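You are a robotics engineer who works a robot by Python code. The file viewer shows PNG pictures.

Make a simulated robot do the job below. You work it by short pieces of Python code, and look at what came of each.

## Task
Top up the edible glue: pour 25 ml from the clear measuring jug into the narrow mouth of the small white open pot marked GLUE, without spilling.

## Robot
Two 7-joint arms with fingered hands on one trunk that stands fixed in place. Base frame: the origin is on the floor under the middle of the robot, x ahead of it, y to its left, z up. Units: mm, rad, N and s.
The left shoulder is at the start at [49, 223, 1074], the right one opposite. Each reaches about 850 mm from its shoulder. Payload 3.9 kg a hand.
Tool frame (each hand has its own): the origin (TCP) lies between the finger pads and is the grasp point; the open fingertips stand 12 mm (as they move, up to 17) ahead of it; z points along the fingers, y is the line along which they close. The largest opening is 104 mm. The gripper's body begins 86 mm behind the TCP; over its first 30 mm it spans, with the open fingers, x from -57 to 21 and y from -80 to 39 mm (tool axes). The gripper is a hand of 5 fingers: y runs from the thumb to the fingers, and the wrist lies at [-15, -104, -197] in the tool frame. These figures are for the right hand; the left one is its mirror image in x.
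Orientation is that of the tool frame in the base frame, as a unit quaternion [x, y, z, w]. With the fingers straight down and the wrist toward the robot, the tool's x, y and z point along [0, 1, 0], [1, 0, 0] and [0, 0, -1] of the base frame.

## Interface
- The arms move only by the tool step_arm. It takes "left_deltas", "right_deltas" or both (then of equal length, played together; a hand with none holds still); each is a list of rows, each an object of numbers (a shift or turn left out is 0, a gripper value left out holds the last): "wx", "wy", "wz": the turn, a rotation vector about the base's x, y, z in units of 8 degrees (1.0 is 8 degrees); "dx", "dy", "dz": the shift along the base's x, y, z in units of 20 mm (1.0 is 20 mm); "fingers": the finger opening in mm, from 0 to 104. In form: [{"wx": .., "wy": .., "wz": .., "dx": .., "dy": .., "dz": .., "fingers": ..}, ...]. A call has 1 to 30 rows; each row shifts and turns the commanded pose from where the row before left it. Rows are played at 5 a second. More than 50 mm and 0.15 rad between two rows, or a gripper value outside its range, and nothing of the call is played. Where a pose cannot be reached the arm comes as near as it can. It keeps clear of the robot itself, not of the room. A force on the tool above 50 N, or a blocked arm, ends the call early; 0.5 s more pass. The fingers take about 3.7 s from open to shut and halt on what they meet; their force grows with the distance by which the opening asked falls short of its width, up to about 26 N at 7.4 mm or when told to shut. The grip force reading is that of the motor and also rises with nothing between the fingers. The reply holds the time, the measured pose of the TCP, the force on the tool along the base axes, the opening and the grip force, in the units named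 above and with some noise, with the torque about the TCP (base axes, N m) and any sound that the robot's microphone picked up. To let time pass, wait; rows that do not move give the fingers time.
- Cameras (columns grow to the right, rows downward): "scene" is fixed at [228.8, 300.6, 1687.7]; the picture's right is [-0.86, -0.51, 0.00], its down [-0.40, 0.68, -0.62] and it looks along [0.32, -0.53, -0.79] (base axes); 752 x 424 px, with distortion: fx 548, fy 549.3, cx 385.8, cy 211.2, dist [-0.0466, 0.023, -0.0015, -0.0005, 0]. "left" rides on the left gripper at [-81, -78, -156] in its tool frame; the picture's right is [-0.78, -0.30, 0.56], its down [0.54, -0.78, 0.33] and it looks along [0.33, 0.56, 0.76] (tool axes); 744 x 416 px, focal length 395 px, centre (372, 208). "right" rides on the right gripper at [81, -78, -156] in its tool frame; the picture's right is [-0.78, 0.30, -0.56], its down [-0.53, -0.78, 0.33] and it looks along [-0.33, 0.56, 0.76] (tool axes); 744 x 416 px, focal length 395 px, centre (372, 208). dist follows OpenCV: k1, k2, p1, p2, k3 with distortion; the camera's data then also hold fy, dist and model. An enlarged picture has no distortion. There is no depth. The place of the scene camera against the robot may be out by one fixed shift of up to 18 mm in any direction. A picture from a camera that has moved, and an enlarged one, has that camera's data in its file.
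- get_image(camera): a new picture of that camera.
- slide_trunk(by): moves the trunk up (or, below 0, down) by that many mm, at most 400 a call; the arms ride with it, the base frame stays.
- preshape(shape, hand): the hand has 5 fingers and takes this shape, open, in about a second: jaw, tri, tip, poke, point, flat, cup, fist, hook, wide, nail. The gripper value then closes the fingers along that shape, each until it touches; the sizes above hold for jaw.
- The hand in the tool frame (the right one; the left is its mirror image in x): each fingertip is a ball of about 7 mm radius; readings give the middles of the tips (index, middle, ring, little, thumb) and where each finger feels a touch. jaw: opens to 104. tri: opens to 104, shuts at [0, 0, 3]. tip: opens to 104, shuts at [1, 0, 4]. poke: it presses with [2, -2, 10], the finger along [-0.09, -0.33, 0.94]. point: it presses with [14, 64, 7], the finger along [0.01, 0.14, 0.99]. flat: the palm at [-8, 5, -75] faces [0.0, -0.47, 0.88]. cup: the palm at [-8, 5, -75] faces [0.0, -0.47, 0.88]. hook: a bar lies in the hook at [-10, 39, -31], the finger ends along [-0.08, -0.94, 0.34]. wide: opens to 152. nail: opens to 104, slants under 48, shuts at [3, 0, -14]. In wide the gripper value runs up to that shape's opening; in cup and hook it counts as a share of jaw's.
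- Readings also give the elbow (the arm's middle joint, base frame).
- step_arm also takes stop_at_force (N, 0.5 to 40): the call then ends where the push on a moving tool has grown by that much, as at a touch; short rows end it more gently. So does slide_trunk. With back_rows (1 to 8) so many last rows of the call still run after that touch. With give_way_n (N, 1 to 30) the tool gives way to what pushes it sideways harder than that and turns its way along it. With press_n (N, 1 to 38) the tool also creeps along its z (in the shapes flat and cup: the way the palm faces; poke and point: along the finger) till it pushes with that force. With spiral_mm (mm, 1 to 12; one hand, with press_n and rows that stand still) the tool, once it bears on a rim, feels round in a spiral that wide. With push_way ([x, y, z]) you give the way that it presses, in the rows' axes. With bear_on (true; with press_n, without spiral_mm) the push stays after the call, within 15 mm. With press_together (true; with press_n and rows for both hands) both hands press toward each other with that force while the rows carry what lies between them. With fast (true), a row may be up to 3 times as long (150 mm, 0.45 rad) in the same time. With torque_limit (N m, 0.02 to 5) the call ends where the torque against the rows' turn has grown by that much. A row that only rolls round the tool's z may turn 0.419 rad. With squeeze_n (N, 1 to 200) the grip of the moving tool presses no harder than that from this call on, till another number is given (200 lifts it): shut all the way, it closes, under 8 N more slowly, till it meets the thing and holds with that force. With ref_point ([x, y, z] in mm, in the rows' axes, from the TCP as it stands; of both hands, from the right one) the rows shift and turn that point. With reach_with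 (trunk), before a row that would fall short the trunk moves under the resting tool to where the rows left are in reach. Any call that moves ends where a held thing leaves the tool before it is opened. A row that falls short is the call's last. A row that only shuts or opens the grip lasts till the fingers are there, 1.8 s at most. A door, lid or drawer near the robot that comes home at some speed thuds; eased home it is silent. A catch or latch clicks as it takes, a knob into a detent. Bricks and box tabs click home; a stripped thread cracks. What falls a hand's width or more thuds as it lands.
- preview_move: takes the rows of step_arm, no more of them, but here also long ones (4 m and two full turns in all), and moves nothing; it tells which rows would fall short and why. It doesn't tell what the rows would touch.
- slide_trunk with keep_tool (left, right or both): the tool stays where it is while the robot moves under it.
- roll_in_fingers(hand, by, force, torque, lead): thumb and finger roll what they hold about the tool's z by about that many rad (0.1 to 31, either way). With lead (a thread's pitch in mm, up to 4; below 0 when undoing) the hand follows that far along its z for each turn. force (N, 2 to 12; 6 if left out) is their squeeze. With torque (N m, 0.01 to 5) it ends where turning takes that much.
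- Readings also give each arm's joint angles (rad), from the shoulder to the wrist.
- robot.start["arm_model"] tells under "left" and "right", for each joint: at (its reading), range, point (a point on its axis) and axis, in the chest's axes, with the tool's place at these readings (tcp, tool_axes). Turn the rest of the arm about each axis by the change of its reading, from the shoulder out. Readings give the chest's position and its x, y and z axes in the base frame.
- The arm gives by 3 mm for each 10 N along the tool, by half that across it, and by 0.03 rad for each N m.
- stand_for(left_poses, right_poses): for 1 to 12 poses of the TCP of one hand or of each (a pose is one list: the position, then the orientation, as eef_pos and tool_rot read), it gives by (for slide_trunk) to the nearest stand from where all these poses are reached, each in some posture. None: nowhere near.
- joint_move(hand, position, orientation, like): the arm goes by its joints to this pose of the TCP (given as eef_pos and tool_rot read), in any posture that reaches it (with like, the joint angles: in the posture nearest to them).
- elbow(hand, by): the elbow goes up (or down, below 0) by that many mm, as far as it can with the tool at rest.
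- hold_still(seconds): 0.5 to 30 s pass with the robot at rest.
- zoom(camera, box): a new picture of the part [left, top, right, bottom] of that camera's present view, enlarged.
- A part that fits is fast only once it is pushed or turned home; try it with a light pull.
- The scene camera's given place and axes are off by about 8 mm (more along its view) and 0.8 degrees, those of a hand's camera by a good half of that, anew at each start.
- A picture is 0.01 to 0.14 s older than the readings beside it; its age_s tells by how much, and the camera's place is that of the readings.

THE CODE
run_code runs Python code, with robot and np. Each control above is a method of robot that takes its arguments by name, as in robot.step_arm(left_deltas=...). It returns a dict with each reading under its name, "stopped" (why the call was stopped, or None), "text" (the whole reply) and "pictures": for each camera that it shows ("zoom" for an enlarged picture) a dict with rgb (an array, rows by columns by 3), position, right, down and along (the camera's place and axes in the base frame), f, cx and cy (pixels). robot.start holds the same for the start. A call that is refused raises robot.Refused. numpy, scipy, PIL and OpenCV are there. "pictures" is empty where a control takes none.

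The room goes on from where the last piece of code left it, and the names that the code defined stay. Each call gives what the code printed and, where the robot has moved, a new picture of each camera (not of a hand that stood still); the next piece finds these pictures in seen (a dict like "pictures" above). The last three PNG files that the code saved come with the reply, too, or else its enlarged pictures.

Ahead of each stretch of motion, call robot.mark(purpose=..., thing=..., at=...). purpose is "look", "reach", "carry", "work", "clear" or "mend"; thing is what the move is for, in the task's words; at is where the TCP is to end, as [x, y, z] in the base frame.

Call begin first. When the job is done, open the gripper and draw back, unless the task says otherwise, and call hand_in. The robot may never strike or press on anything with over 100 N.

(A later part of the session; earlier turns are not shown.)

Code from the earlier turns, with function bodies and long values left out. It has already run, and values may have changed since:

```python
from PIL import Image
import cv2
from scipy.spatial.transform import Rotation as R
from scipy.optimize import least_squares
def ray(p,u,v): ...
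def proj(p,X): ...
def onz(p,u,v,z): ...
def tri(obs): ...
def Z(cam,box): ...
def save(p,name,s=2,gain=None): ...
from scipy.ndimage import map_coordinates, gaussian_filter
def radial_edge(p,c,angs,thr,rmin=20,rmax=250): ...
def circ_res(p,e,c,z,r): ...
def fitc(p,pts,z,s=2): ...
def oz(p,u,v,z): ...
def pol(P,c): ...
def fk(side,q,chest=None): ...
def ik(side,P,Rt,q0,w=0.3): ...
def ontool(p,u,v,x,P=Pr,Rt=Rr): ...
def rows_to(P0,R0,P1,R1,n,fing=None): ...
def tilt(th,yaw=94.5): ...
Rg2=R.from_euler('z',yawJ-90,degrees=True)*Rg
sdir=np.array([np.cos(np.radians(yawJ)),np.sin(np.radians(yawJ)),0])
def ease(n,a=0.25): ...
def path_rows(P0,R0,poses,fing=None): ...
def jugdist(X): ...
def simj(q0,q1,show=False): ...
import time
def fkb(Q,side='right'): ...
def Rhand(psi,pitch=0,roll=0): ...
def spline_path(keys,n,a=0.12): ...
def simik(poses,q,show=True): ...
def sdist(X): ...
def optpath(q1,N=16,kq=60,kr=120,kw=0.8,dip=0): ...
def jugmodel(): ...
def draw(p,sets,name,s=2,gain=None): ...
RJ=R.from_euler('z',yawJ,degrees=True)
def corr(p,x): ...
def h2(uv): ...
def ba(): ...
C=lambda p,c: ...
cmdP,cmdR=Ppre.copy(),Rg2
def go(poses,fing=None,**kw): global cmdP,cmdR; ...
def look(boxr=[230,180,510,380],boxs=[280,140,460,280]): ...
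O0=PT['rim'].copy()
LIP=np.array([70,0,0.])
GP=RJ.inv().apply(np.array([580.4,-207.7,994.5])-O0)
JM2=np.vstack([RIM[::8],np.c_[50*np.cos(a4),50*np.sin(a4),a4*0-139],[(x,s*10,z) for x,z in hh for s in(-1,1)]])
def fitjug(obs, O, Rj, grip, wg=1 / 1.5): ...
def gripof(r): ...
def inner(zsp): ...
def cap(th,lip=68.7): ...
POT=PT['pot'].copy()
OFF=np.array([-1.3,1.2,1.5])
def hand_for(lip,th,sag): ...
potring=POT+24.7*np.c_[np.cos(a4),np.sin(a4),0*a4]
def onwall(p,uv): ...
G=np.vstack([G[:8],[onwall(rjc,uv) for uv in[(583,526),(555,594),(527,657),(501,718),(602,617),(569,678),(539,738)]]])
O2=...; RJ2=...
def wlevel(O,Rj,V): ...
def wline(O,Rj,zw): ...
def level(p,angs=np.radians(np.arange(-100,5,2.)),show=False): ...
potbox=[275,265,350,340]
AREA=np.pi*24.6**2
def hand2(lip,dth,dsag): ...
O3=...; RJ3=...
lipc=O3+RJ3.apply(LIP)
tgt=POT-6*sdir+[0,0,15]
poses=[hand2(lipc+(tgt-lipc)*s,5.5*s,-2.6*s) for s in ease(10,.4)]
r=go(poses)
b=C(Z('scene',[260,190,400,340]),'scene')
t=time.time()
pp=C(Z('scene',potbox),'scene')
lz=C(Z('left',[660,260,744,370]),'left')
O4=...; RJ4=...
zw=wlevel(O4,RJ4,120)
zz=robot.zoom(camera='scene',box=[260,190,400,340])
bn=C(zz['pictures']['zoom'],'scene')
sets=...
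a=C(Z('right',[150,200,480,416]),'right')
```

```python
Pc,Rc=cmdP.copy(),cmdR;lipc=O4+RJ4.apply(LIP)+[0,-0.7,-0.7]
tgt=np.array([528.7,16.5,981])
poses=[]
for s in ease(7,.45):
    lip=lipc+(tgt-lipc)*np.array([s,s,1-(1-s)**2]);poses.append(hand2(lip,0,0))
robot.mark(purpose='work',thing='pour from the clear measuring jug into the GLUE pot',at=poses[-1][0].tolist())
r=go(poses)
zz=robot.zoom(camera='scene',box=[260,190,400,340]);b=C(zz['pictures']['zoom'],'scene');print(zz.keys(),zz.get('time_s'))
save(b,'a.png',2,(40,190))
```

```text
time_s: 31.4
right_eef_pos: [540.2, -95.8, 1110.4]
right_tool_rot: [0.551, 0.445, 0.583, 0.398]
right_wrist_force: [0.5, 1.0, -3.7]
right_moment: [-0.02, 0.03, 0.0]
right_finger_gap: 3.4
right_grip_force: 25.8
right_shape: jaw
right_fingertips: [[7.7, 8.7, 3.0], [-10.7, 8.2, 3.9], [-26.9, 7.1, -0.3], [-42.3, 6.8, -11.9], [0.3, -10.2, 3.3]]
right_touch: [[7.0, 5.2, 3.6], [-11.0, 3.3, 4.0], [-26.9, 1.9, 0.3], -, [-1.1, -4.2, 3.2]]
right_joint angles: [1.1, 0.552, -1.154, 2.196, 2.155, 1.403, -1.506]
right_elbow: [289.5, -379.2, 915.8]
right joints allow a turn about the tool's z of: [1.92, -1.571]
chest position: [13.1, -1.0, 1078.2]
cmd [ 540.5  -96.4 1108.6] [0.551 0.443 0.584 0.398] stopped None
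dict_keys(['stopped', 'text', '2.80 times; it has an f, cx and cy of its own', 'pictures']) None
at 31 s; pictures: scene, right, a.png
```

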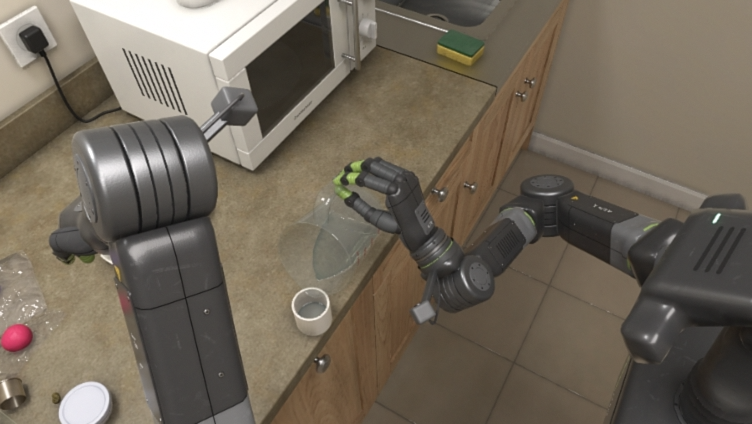

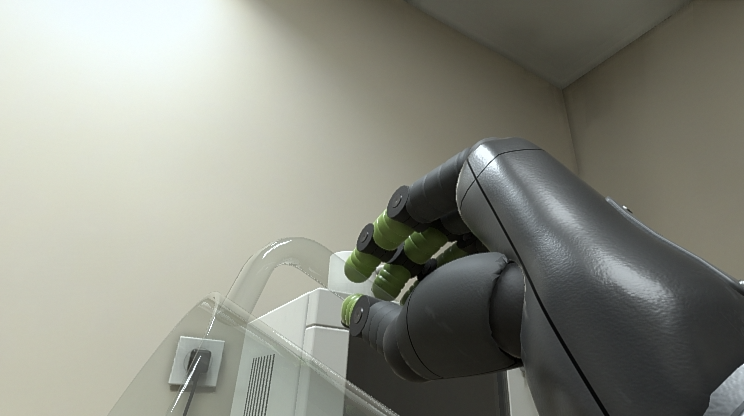

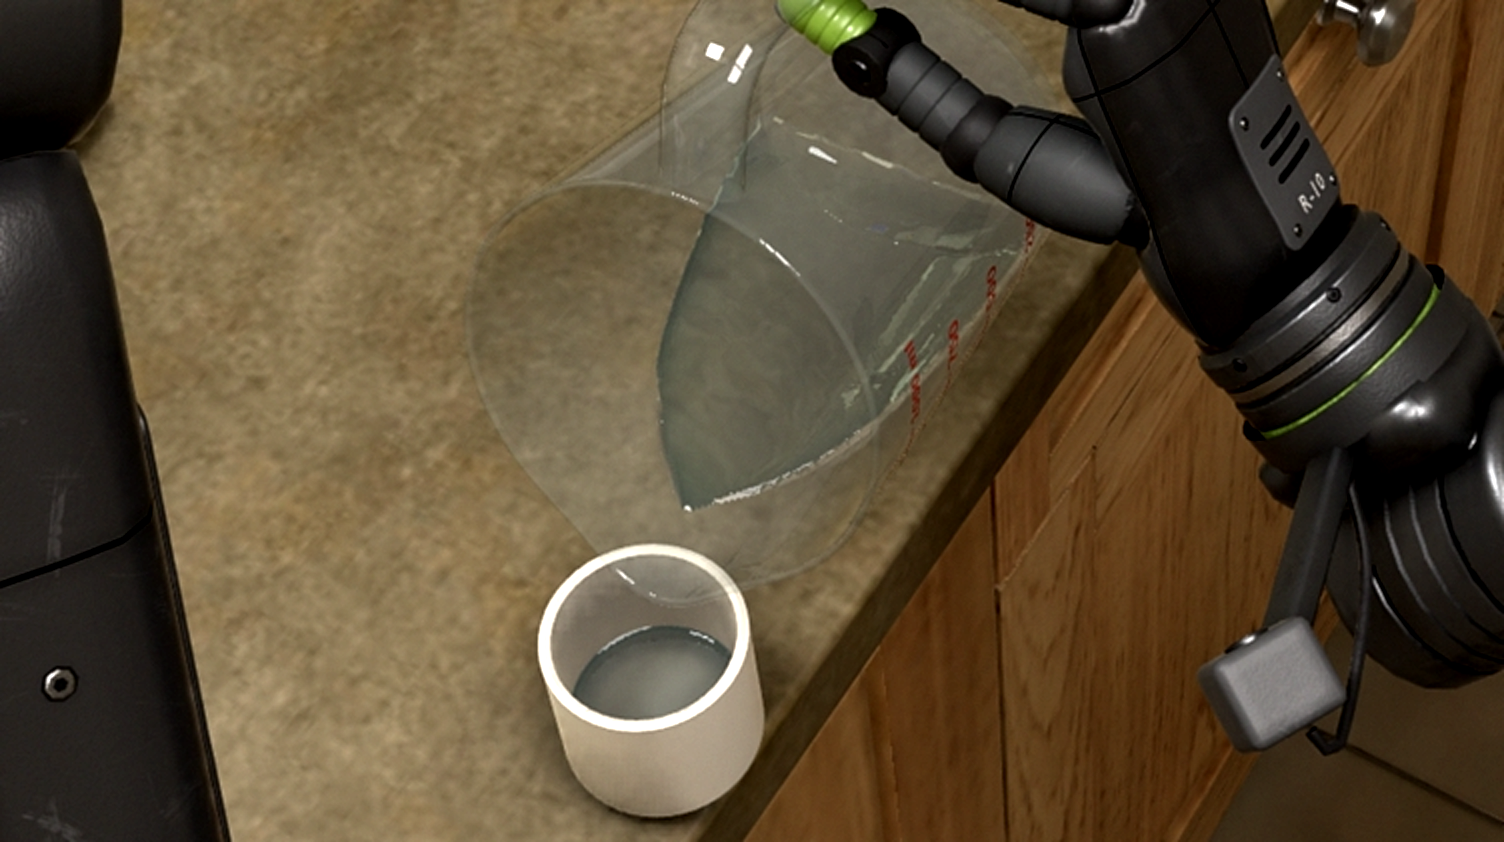

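```python
pp=C(Z('scene',potbox),'scene');lz=C(Z('left',[660,260,744,370]),'left')
O5,RJ5=fitjug([(b,[(469,310),(480,255),(515,210),(560,188),(610,182),(685,198),(735,222),(780,256),(830,315),(863,380),(876,450),(865,510),(830,555),(770,580),(705,599),(675,603),(650,594),(625,576),(560,510),(515,450),(482,385)],{12:(952,345),13:(991,288)})],O4+[3,15,10],tilt(1)*RJ4,gripof(r))
def potcentre(p):
    c=proj(p,POT)[0];e=radial_edge(p,c,np.radians(np.arange(-10,230,6)),185,60,130)
    return least_squares(lambda x:circ_res(p,e,x[:2],POT[2],x[2]),[528,20,25],loss='soft_l1',f_scale=.2).x
PC=potcentre(pp);print(PC,level(pp,show=True))
sets=[(O5+RJ5.apply(JM2),(0,255,255),1),(O5+RJ5.apply(LIP),(255,0,255),2)]
draw(pp,sets,'a.png',s=1);draw(lz,sets,'b.png',s=1)
```

```text
res [-0.5  0.1  0.1 -0.   0.2  0.1  0.7  0.6 -0.4 -0.6 -0.2  1.   1.4  0.3
 -0.1  0.1 -1.  -1.1  2.5  0.1 -0.5  1.3 -0.1  1.  -0.1  0.  -2.   0.1]
O [ 531.5   -8.8 1044.4] yaw,tilt,roll [99.9 69.6  4.1] ZYZ [95.5 69.7  1.5] lip [527.3  15.2 978.8] low 949.3
[929.1 928.8 929.2 929.2 929.1 929.1 929.3 936.7 936.2 929.4 929.6 929.8
 929.9 930.  930.1 929.6 929.8 929.7]
[528.5324624   20.96789298  24.67114659] 929.6000000000022
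at 35 s; pictures: a.png, b.png
```

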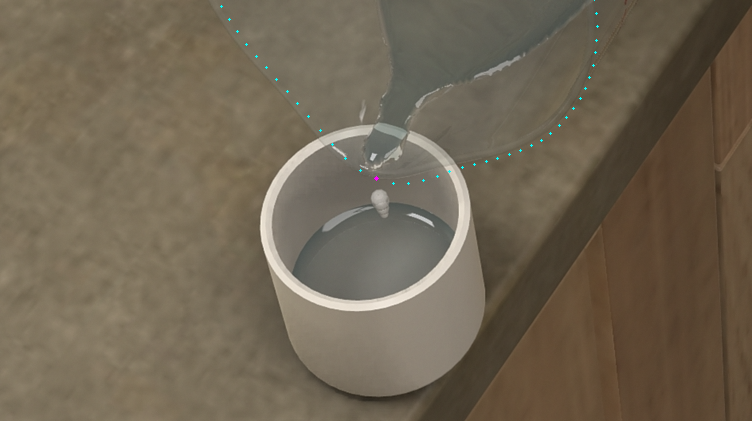

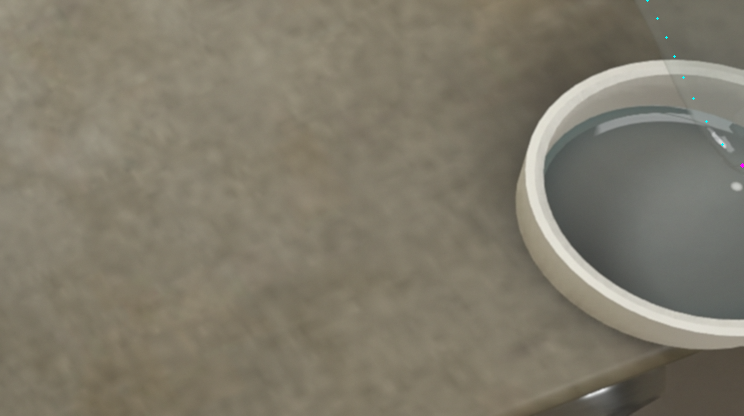

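```python
ANG=np.radians(np.arange(-104,12,2.))
def level2(p,lo,hi):
    im=cv2.GaussianBlur(p['rgb'].astype(np.float32),(0,0),0.7);ch=(im[...,0]-0.5*(im[...,1]+im[...,2]))/(im.sum(2)/3+5)
    zs=np.arange(lo,hi,0.1);A,Zs=np.meshgrid(ANG,zs,indexing='ij')
    uv=proj(p,np.c_[PC[0]+24.6*np.cos(A).ravel(),PC[1]+24.6*np.sin(A).ravel(),Zs.ravel()])
    s=map_coordinates(ch,[uv[:,1],uv[:,0]],order=1).reshape(A.shape);d=np.gradient(gaussian_filter(s,(0,3)),axis=1)
    o=zs[d.argmax(1)];md=np.median(o);return float(md),float(np.mean(np.abs(o-md)<0.9))
def goq(poses):
    global cmdP,cmdR
    r=robot.step_arm(right_deltas=path_rows(cmdP,cmdR,poses));cmdP,cmdR=np.array(poses[-1][0],float),poses[-1][1];return r
Pc,Rc=cmdP.copy(),cmdR;lipc=np.array([527.3,14,977.7])
robot.mark(purpose='work',thing='pour from the clear measuring jug into the GLUE pot',at=hand2(lipc+[0,2,2],2.5,0)[0].tolist())
L=929.6;dth=0;log=[];frames=[];tnow=None;rate=0
for k in range(22):
    pp=C(Z('scene',potbox),'scene');L,conf=level2(pp,L-2,L+(12 if k==0 else 7));V=(L-927.6)*AREA/1000
    if k: rate=max(0,(V-log[-1][1])/((tnow-log[-1][0]) if log[-1][0] else 0.7))
    log.append((tnow,V));frames.append(pp['rgb'][60:330,250:500]);print(k,tnow,round(dth,2),round(L,1),round(V,1),round(rate,1),round(conf,2))
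    if V+0.75*rate>=24.0 or conf<0.35: break
    step=0.3 if (V<14 and rate<3) else 0.2 if (V<20 and rate<2.5) else 0.12 if rate<1.3 else 0
    ps=[]
    for j in (1,2):
        d=dth+step*j/2;ps.append(hand2(lipc+np.array([0.3,1,1])*min(d,2.5),d,0))
    dth+=step;r=goq(ps);tnow=r['time_s']
    if r['stopped']: print(r['stopped']);break
lip1=lipc+np.array([0.3,1,1])*min(dth,2.5)
r=go([hand2(lip1+np.array([0,3,9])*s,dth-9*s,0) for s in (.22,.5,.75,.92,1)])
pp=C(Z('scene',potbox),'scene');L,conf=level2(pp,L-3,L+7);print(L,conf,(L-927.6)*AREA/1000)
frames.append(pp['rgb'][60:330,250:500])
while len(frames)%6: frames.append(frames[0]*0)
Image.fromarray(np.vstack([np.hstack(frames[i:i+6]) for i in range(0,len(frames),6)])).save('a.png');save(pp,'b.png',2,(40,210))
```

```text
0 None 0 929.4 3.4 0 1.0
1 36.4 0.3 929.6 3.7 0.4 1.0
2 37.0 0.6 929.7 3.9 0.3 1.0
3 37.9 0.9 929.8 4.1 0.2 0.98
4 38.5 1.2 929.8 4.1 0.0 1.0
5 39.4 1.5 929.9 4.3 0.2 0.98
6 40.0 1.8 930.0 4.5 0.3 1.0
7 40.9 2.1 930.2 4.9 0.5 1.0
8 41.4 2.4 930.4 5.3 0.8 1.0
9 42.4 2.7 930.6 5.6 0.3 1.0
10 43.0 3.0 930.7 5.8 0.3 0.97
11 43.9 3.3 931.0 6.4 0.6 1.0
12 44.8 3.6 931.2 6.7 0.4 0.91
13 45.3 3.9 931.7 7.7 1.9 0.95
14 46.3 4.2 932.6 9.4 1.7 0.95
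15 47.1 4.5 933.8 11.7 2.9 0.86
16 47.6 4.8 934.6 13.2 3.0 0.86
17 48.2 4.8 935.3 14.5 2.2 0.93
18 49.2 5.0 936.7 17.2 2.7 0.91
19 50.1 5.0 938.0 19.8 2.9 0.86
20 50.9 5.0 938.5 20.7 1.2 1.0
21 51.8 5.12 938.5 20.7 0.0 0.97
time_s: 53.8
right_eef_pos: [540.7, -98.9, 1114.7]
right_tool_rot: [0.565, 0.426, 0.596, 0.379]
right_wrist_force: [-0.2, -0.9, -2.6]
right_moment: [-0.06, 0.01, -0.01]
right_finger_gap: 2.9
right_grip_force: 25.5
right_shape: jaw
right_fingertips: [[3.2, 9.8, 2.1], [-11.1, 8.6, 3.7], [-26.2, 6.9, 0.3], [-42.3, 6.8, -11.9], [-1.0, -8.7, 3.2]]
right_touch: [[4.0, 6.0, 3.8], [-11.5, 3.3, 4.3], [-26.4, 1.4, 0.4], -, [-1.1, -5.8, 2.9]]
right_joint angles: [1.096, 0.532, -1.133, 2.192, 2.164, 1.429, -1.477]
right_elbow: [293.2, -373.6, 910.5]
right joints allow a turn about the tool's z of: [1.92, -2.094]
chest position: [13.2, -0.9, 1077.7]
cmd [ 541.9  -99.2 1112.5] [0.566 0.424 0.597 0.379] stopped None
941.7000000000133 1.0 26.806443564499563
at 54 s; pictures: scene, right, a.png, b.png
```

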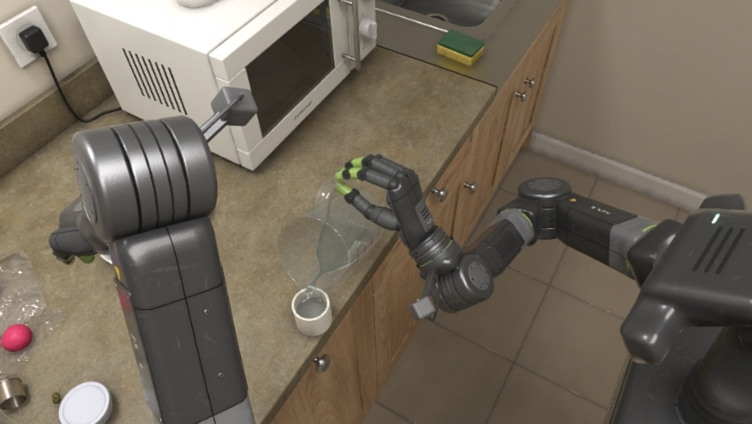

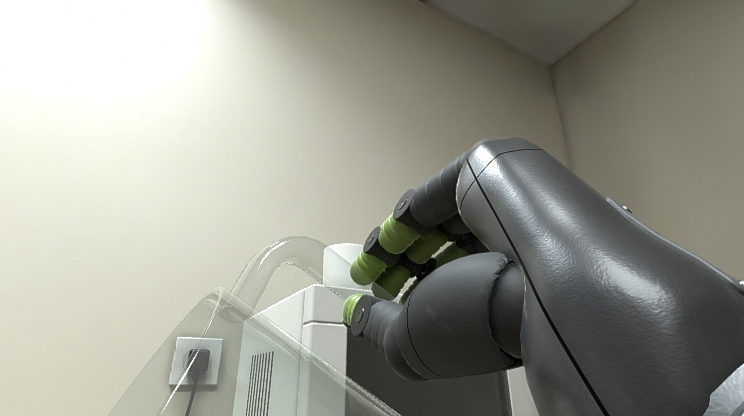

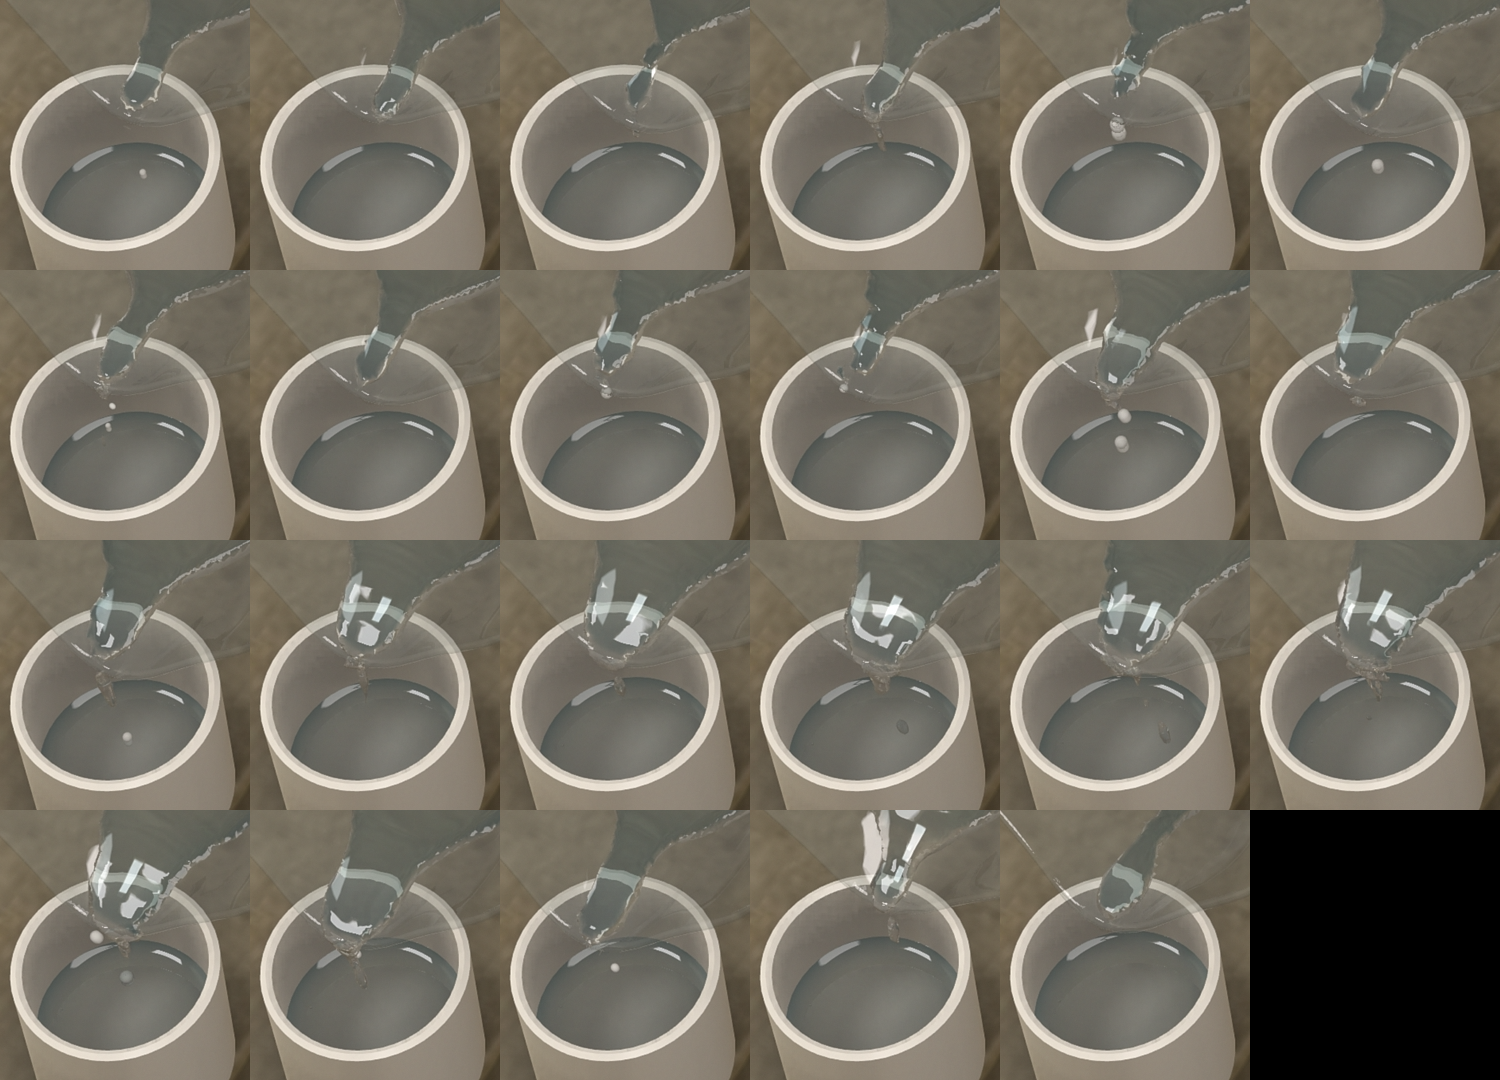

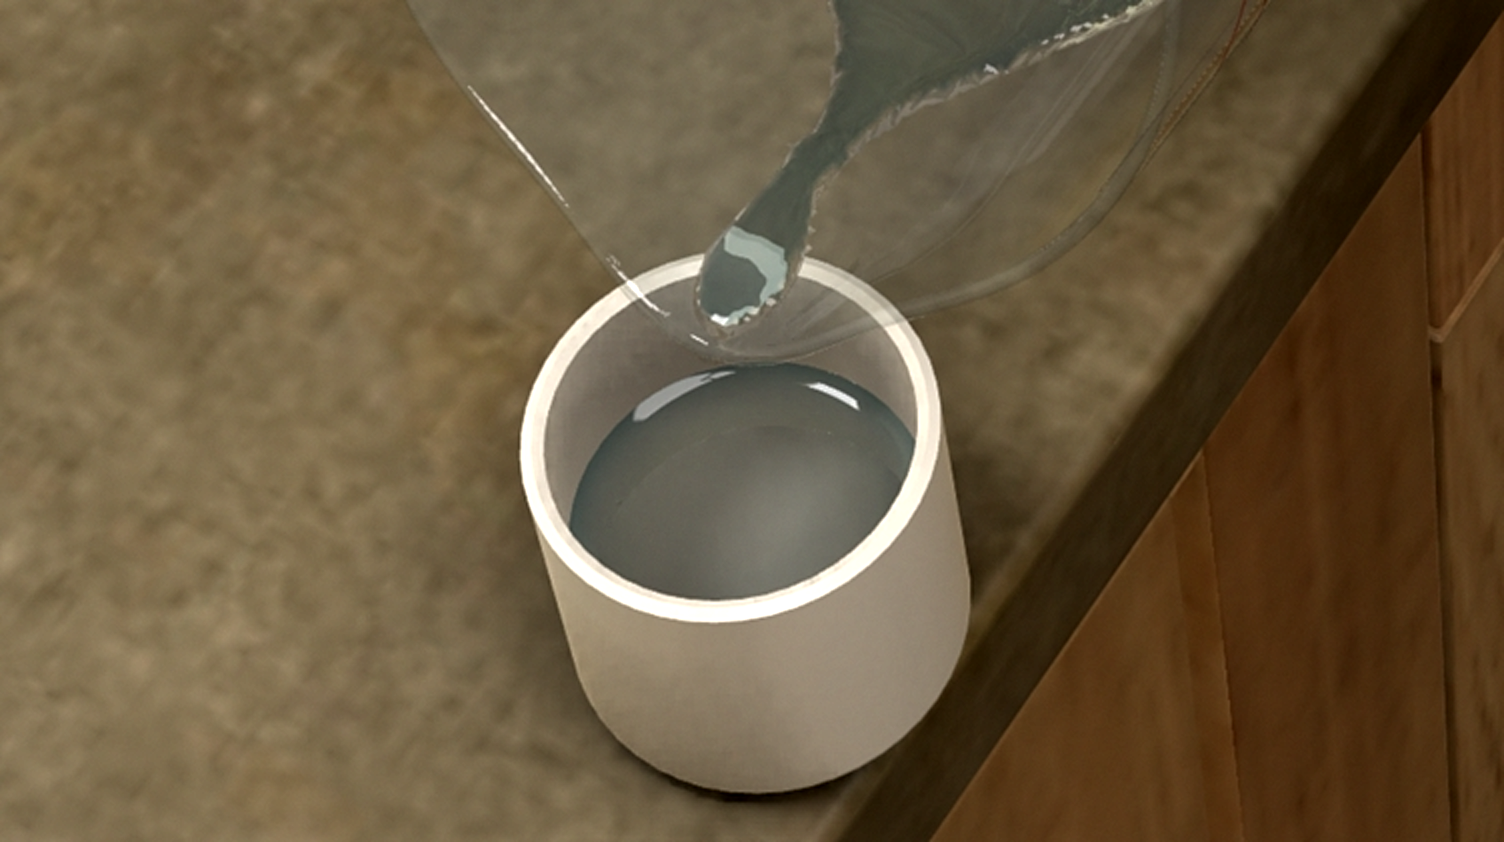

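```python
hth=np.degrees((cmdR*Rg2.inv()).magnitude());th0=hth-5
lipS=cmdP+OFF+cmdR.apply([0,.5,2.5])+(tilt(th0)*RJ).apply(LIP-GP)
lipE=O0+RJ.apply(LIP);low0=lipS[2]+20*np.sin(np.radians(th0))-140*np.cos(np.radians(th0))
poses=[]
for s in ease(28,.25):
    th=th0*(1-s);sag=7-12*(th/th0)**1.5;t=np.radians(th)
    u=np.clip((s-0.15)/0.85,0,1)**1.3
    lip=lipS+(lipE-lipS)*u;lip[2]=low0+(930-low0)*s**2-20*np.sin(t)+140*np.cos(t)
    poses.append(hand_for(lip,th,sag))
print(hth,lipS,low0,[p[0].round().tolist() for p in poses[::4]],poses[-1][0])
robot.mark(purpose='carry',thing='clear measuring jug',at=(poses[-1][0]-[0,0,14]).tolist())
r=go(poses)
b=C(Z('scene',[280,140,460,280]),'scene');save(b,'a.png',2,(40,180))
pp=C(Z('scene',potbox),'scene');PC=potcentre(pp);L,conf=level2(pp,935,950);print(PC,L,conf,(L-927.6)*AREA/1000);save(pp,'b.png',2,(40,210))
```

```text
69.24 [533.14327249  28.56654515 993.72470406] 950.8928087517249 [[542.0, -100.0, 1113.0], [543.0, -110.0, 1112.0], [547.0, -134.0, 1106.0], [554.0, -161.0, 1092.0], [563.0, -183.0, 1069.0], [571.0, -199.0, 1038.0], [578.0, -207.0, 1013.0]] [ 579.16876953 -208.60140451 1006.72716292]
time_s: 59.7
right_eef_pos: [578.5, -206.9, 1008.3]
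right_tool_rot: [0.708, -0.014, 0.702, -0.07]
right_wrist_force: [0.6, 1.1, -2.0]
right_moment: [-0.23, 0.01, -0.01]
right_finger_gap: 3.3
right_grip_force: 25.7
right_shape: jaw
right_fingertips: [[5.0, 9.5, 3.5], [-11.6, 10.2, 3.8], [-27.3, 11.3, 1.2], [-42.3, 6.8, -11.9], [-2.8, -8.9, 2.2]]
right_touch: [[3.7, 4.6, 2.8], [-10.6, 5.5, 4.7], [-28.2, 5.0, 1.1], -, [-0.1, -5.4, 3.3]]
right_joint angles: [0.73, 0.323, -0.648, 2.114, 2.409, 1.642, -0.613]
right_elbow: [237.0, -314.2, 821.5]
right joints allow a turn about the tool's z of: [1.222, -3.142]
chest position: [12.9, -0.8, 1078.5]
cmd [ 579.2 -208.6 1006.7] [ 0.707 -0.015  0.704 -0.071] stopped None
[528.53624302  20.9636294   24.67235524] 940.2000000000012 1.0 23.954694249106836
at 60 s; pictures: scene, right, a.png, b.png
```

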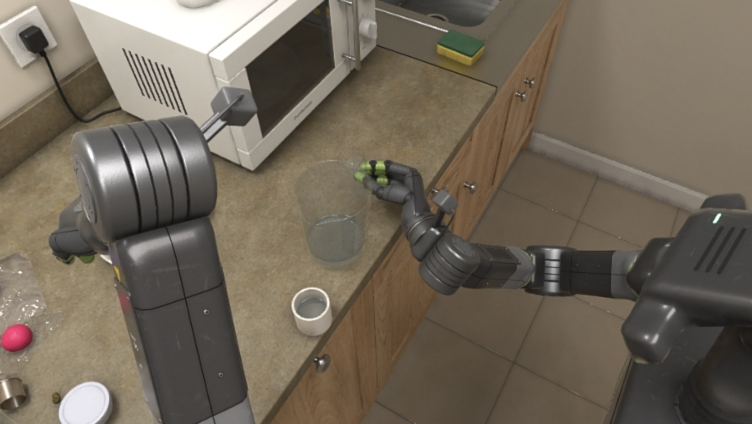

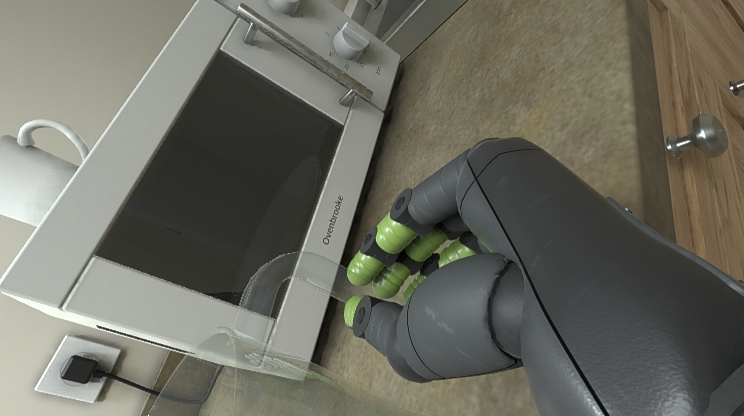

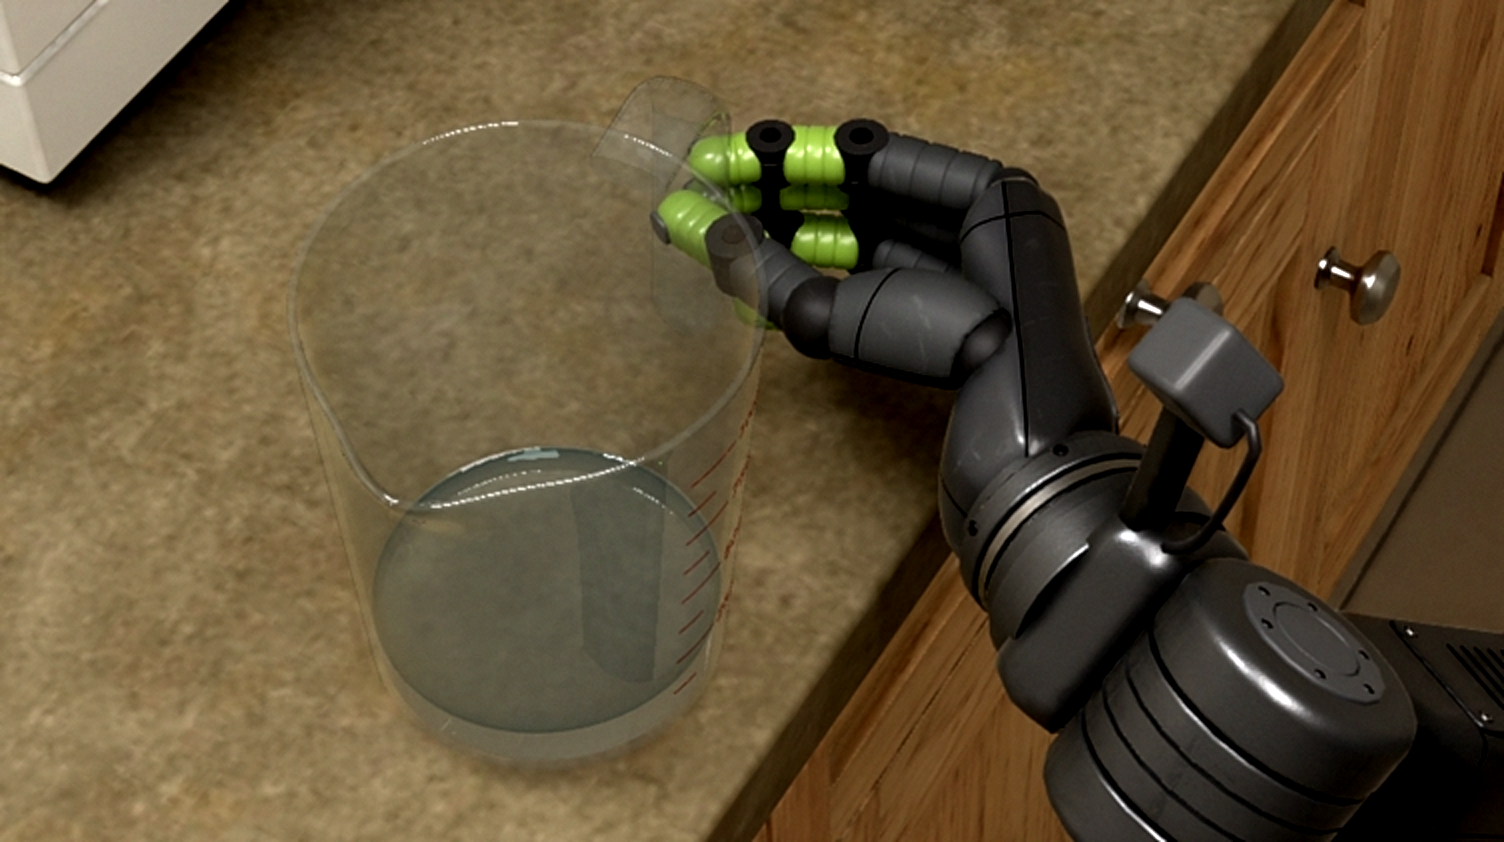

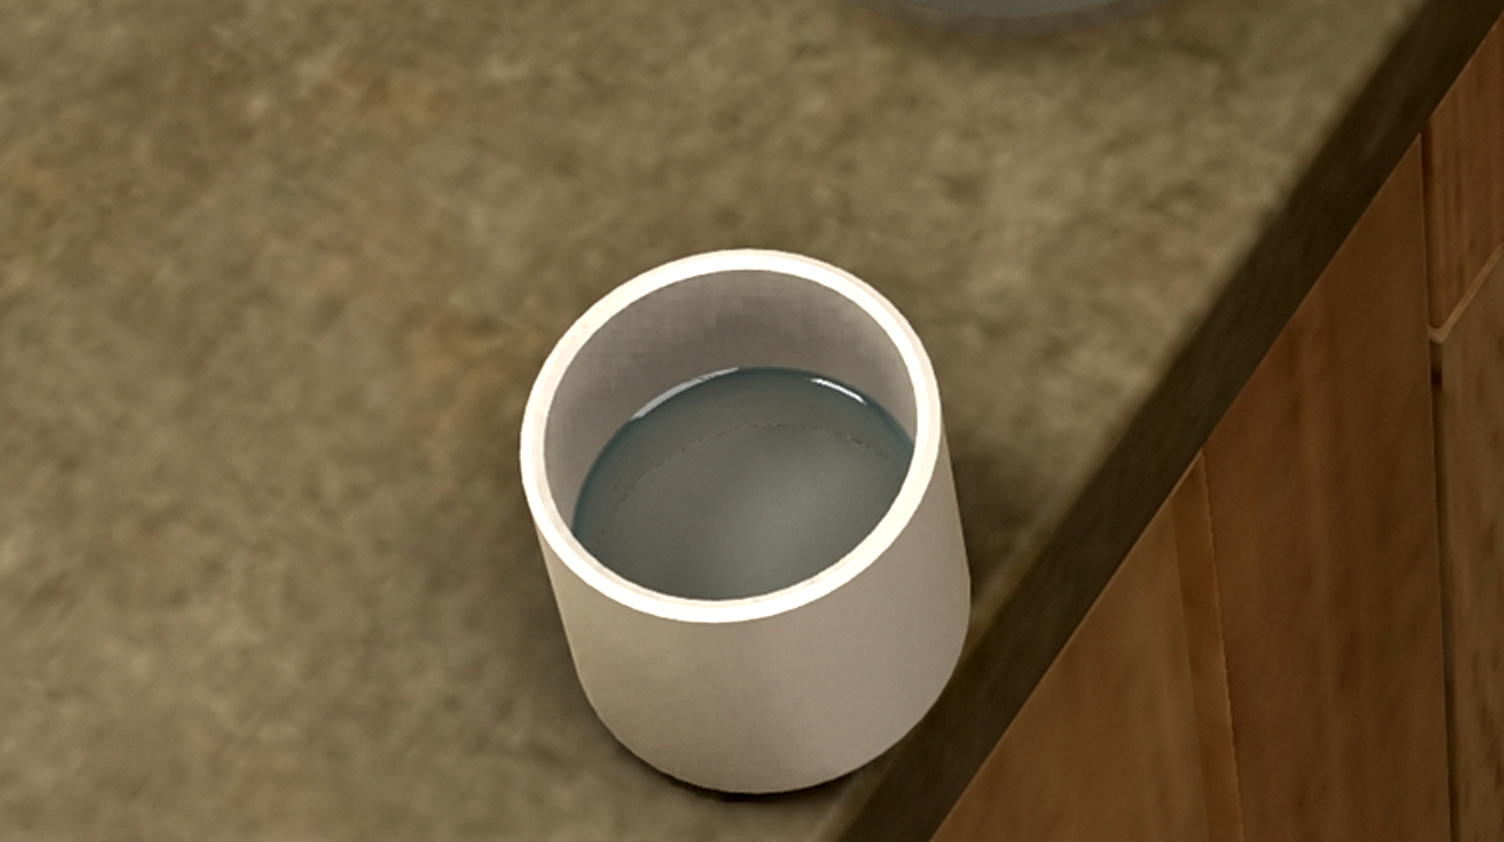

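```python
O6,RJ6=fitjug([(b,[(292,310),(312,240),(360,185),(425,143),(470,128),(515,123),(625,134),(665,152),(766,290),(750,360),(700,425),(635,463),(540,486),(440,506),(395,501),(350,455),(310,380)],{0:(692,485),1:(689,515),2:(687,545),3:(684,575),4:(682,603),5:(679,634),6:(677,664),7:(674,694)})],O0+[0,0,14],RJ,gripof(r),wg=0.3)
print(np.degrees((RJ6*RJ.inv()).as_rotvec()),O6-O0,RJ6.inv().apply(gripof(r)-O6),GP)
```

```text
res [ 0.5 -1.  -2.2 -0.1  0.6 -0.3  0.7 -0.2  0.4 -0.6  0.6  0.6  0.1 -0.2
 -0.5  0.   1.  -0.1  1.1  0.1  0.7 -0.   0.1  0.1 -0.4  0.1  0.3  0.4
 -0.5  0.  -0.2  0.   0.3  0.1  0.4 -0.9]
O [ 567.9 -113.3 1067.9] yaw,tilt,roll [96.7 -0.5 -2.3] ZYZ [-161.7    2.4 -101.7] lip [ 559.8  -43.8 1068.5] low 927.0
[ 0.70286791 -2.26372458  2.18807808] [-5.05702043  0.7632628  11.58660931] [-95.30013051   0.34356378 -58.92952387] [-9.39517816e+01 -2.78513204e-02 -6.18337718e+01]
at 60 s; pictures: none, as the robot has not moved
```

```python
Pc,Rc=cmdP.copy(),cmdR
poses=[(Pc+np.array([0,0,-12.5])*s,R.from_rotvec(np.radians([-0.5,2.2,0])*min(1,1.3*s))*Rc) for s in ease(8,.4)]
robot.mark(purpose='carry',thing='clear measuring jug',at=poses[-1][0].tolist())
r=go(poses+[poses[-1]]*2)
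b=C(Z('scene',[280,140,460,280]),'scene')
Rn=R.from_euler('z',96.7,degrees=True);On=gripof(r)-Rn.apply([-95,0,-59]);On[2]=O0[2]
draw(b,[(On+Rn.apply(JM2),(0,255,255),1),(On+Rn.apply(G[:8]),(0,255,0),2)],'a.png',gain=(40,180))
```

```text
time_s: 61.9
right_eef_pos: [578.1, -207.8, 996.3]
right_tool_rot: [0.723, -0.014, 0.688, -0.067]
right_wrist_force: [-0.1, 0.4, -1.8]
right_mean force: [0.43, 0.15, -2.31]
right_moment: [-0.21, -0.05, 0.06]
right_finger_gap: 3.3
right_grip_force: 26.2
right_shape: jaw
right_fingertips: [[5.0, 9.5, 3.5], [-11.6, 10.2, 3.8], [-27.8, 11.5, 0.7], [-42.3, 6.8, -11.9], [-0.8, -8.7, 3.6]]
right_touch: [[5.0, 4.1, 2.2], [-10.4, 5.0, 4.4], [-28.3, 5.9, 1.3], -, [-1.2, -4.7, 3.0]]
right_joint angles: [0.724, 0.333, -0.656, 2.112, 2.431, 1.663, -0.62]
right_elbow: [237.6, -316.0, 818.5]
right joints allow a turn about the tool's z of: [1.222, -3.316]
chest position: [12.8, -0.9, 1078.5]
cmd [ 579.2 -208.6  994.2] [ 0.721 -0.014  0.69  -0.067] stopped None
at 62 s; pictures: scene, right, a.png
```

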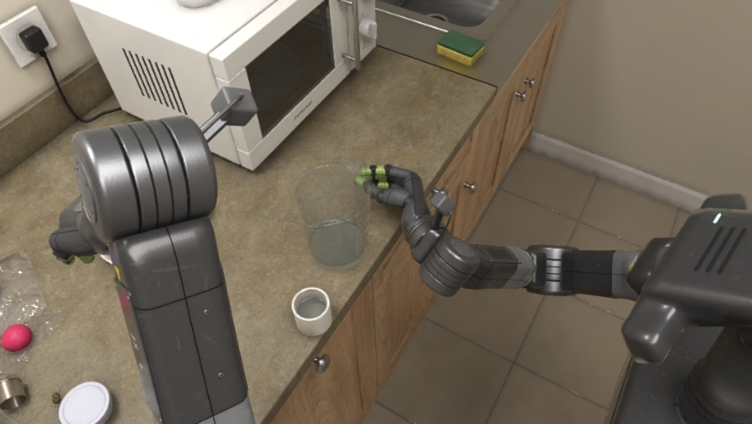

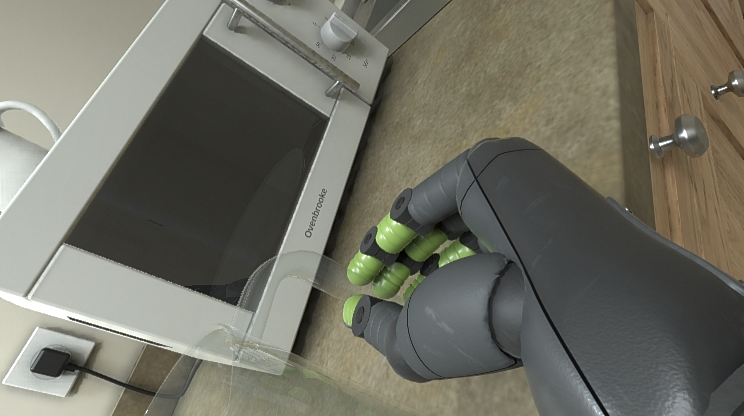

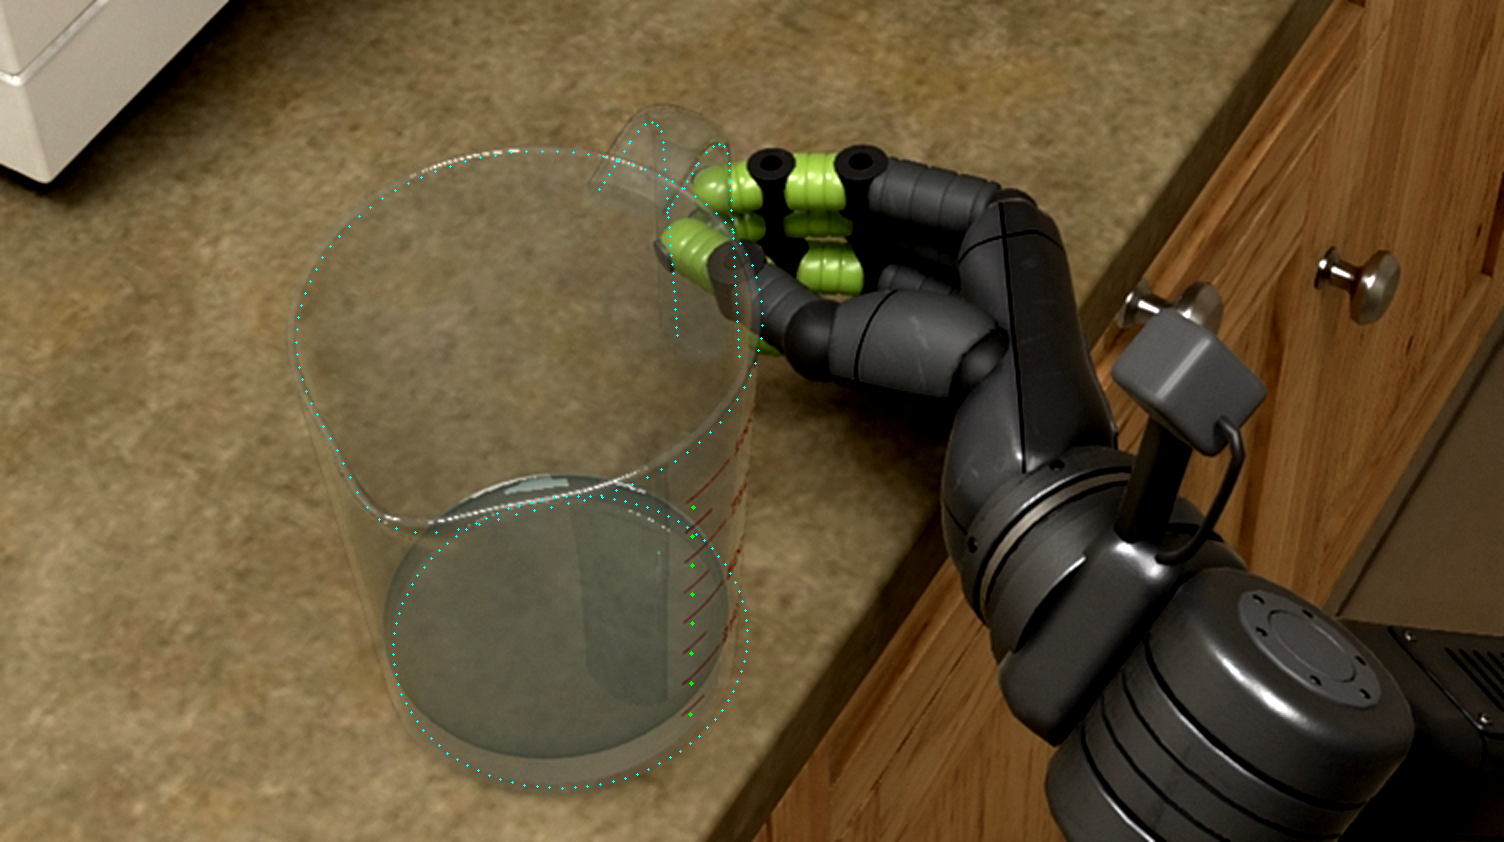

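```python
Pc,Rc=cmdP.copy(),cmdR
r=go([(Pc+np.array([0,0,-0.7])*k,Rc) for k in (1,2,3,4,4,4)],stop_at_force=3)
```

```text
time_s: 63.6
right_eef_pos: [579.7, -208.2, 994.5]
right_tool_rot: [0.722, -0.014, 0.688, -0.067]
right_wrist_force: [0.7, -0.4, -1.2]
right_mean force: [0.32, -0.62, -1.0]
right_moment: [-0.18, 0.0, 0.01]
right_finger_gap: 3.0
right_grip_force: 25.8
right_shape: jaw
right_fingertips: [[5.0, 9.5, 3.5], [-11.6, 10.2, 3.8], [-27.9, 10.4, 0.3], [-42.3, 6.8, -11.9], [0.2, -8.7, 3.2]]
right_touch: [[5.0, 4.7, 3.7], [-11.5, 5.2, 5.1], [-27.8, 5.1, -0.5], -, [0.6, -5.3, 3.1]]
right_joint angles: [0.717, 0.335, -0.656, 2.108, 2.429, 1.656, -0.613]
right_elbow: [235.1, -321.0, 820.0]
right joints allow a turn about the tool's z of: [1.222, -3.316]
chest position: [12.7, -0.9, 1078.5]
cmd [ 579.2 -208.6  991.4] [ 0.721 -0.014  0.69  -0.067] stopped None
at 64 s; pictures: scene
```

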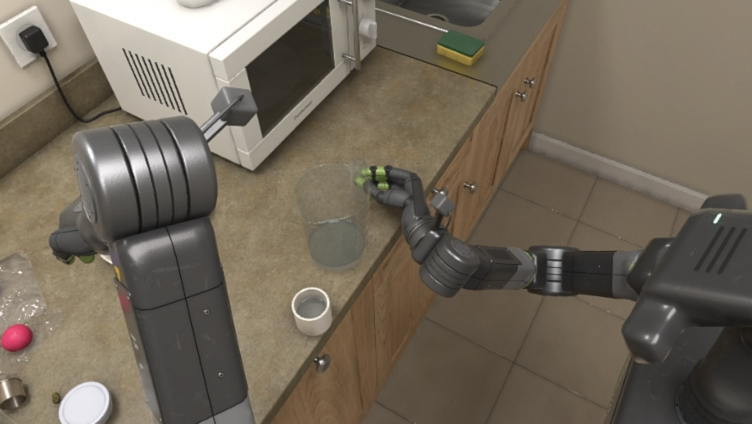

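```python
Pc,Rc=cmdP.copy(),cmdR;back=-Rg2.apply([0,0,1]);Pend=np.array([490,-295,1010.])
B=[Pc,Pc+70*back,Pc+95*back,Pend]
poses=[(Pc,Rc)]*5;fing=[10,24,24,24,24]
for s in ease(18,.2):
    p=(1-s)**3*B[0]+3*s*(1-s)**2*B[1]+3*s*s*(1-s)*B[2]+s**3*B[3];poses.append((p,Rc));fing.append(24 if p[0]>522 else min(104,fing[-1]+8))
pv=robot.preview_move(right_deltas=path_rows(cmdP,cmdR,poses,fing))['text'];print(pv[:120],fing)
if pv.startswith('every'):
    robot.mark(purpose='clear',thing='clear measuring jug',at=Pend.tolist())
    r=go(poses,fing)
    b=C(Z('scene',[285,150,385,275]),'scene');save(b,'a.png',2,(50,170))
    pp=C(Z('scene',potbox),'scene');PC=potcentre(pp);L,conf=level2(pp,935,950);print(PC,L,conf,(L-927.6)*np.pi*PC[2]**2/1000)
    save(Z('scene',[260,140,420,350]),'b.png',2)
```

```text
every row is in reach
right fingertips at the last pose, as now bent (base frame): [[493.0, -303.0, 1015.0], [493.0, -30 [10, 24, 24, 24, 24, 24, 24, 24, 24, 24, 24, 32, 40, 48, 56, 64, 72, 80, 88, 96, 104, 104, 104]
time_s: 69.2
right_eef_pos: [489.3, -295.6, 1011.5]
right_tool_rot: [0.723, -0.015, 0.688, -0.068]
right_wrist_force: [-1.0, -0.6, 0.1]
right_moment: [-0.02, -0.02, 0.02]
right_finger_gap: 102.3
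right_grip_force: 0.0
right_shape: jaw
right_fingertips: [[6.2, 57.1, 2.8], [-12.4, 59.1, 3.1], [-28.4, 59.7, -0.5], [-43.1, 56.8, -19.1], [0.0, -60.1, 1.1]]
right_joint angles: [0.45, 0.51, -0.358, 2.492, 2.567, 1.655, -0.756]
right_elbow: [155.9, -375.4, 805.7]
right joints allow a turn about the tool's z of: [0.873, -6.283]
chest position: [10.4, -1.9, 1078.5]
cmd [ 490. -295. 1010.] [ 0.721 -0.014  0.69  -0.067] stopped None
[528.53679939  20.96340179  24.67240525] 940.2000000000012 1.0 24.095913613008413
at 69 s; pictures: scene, right, a.png, b.png
```

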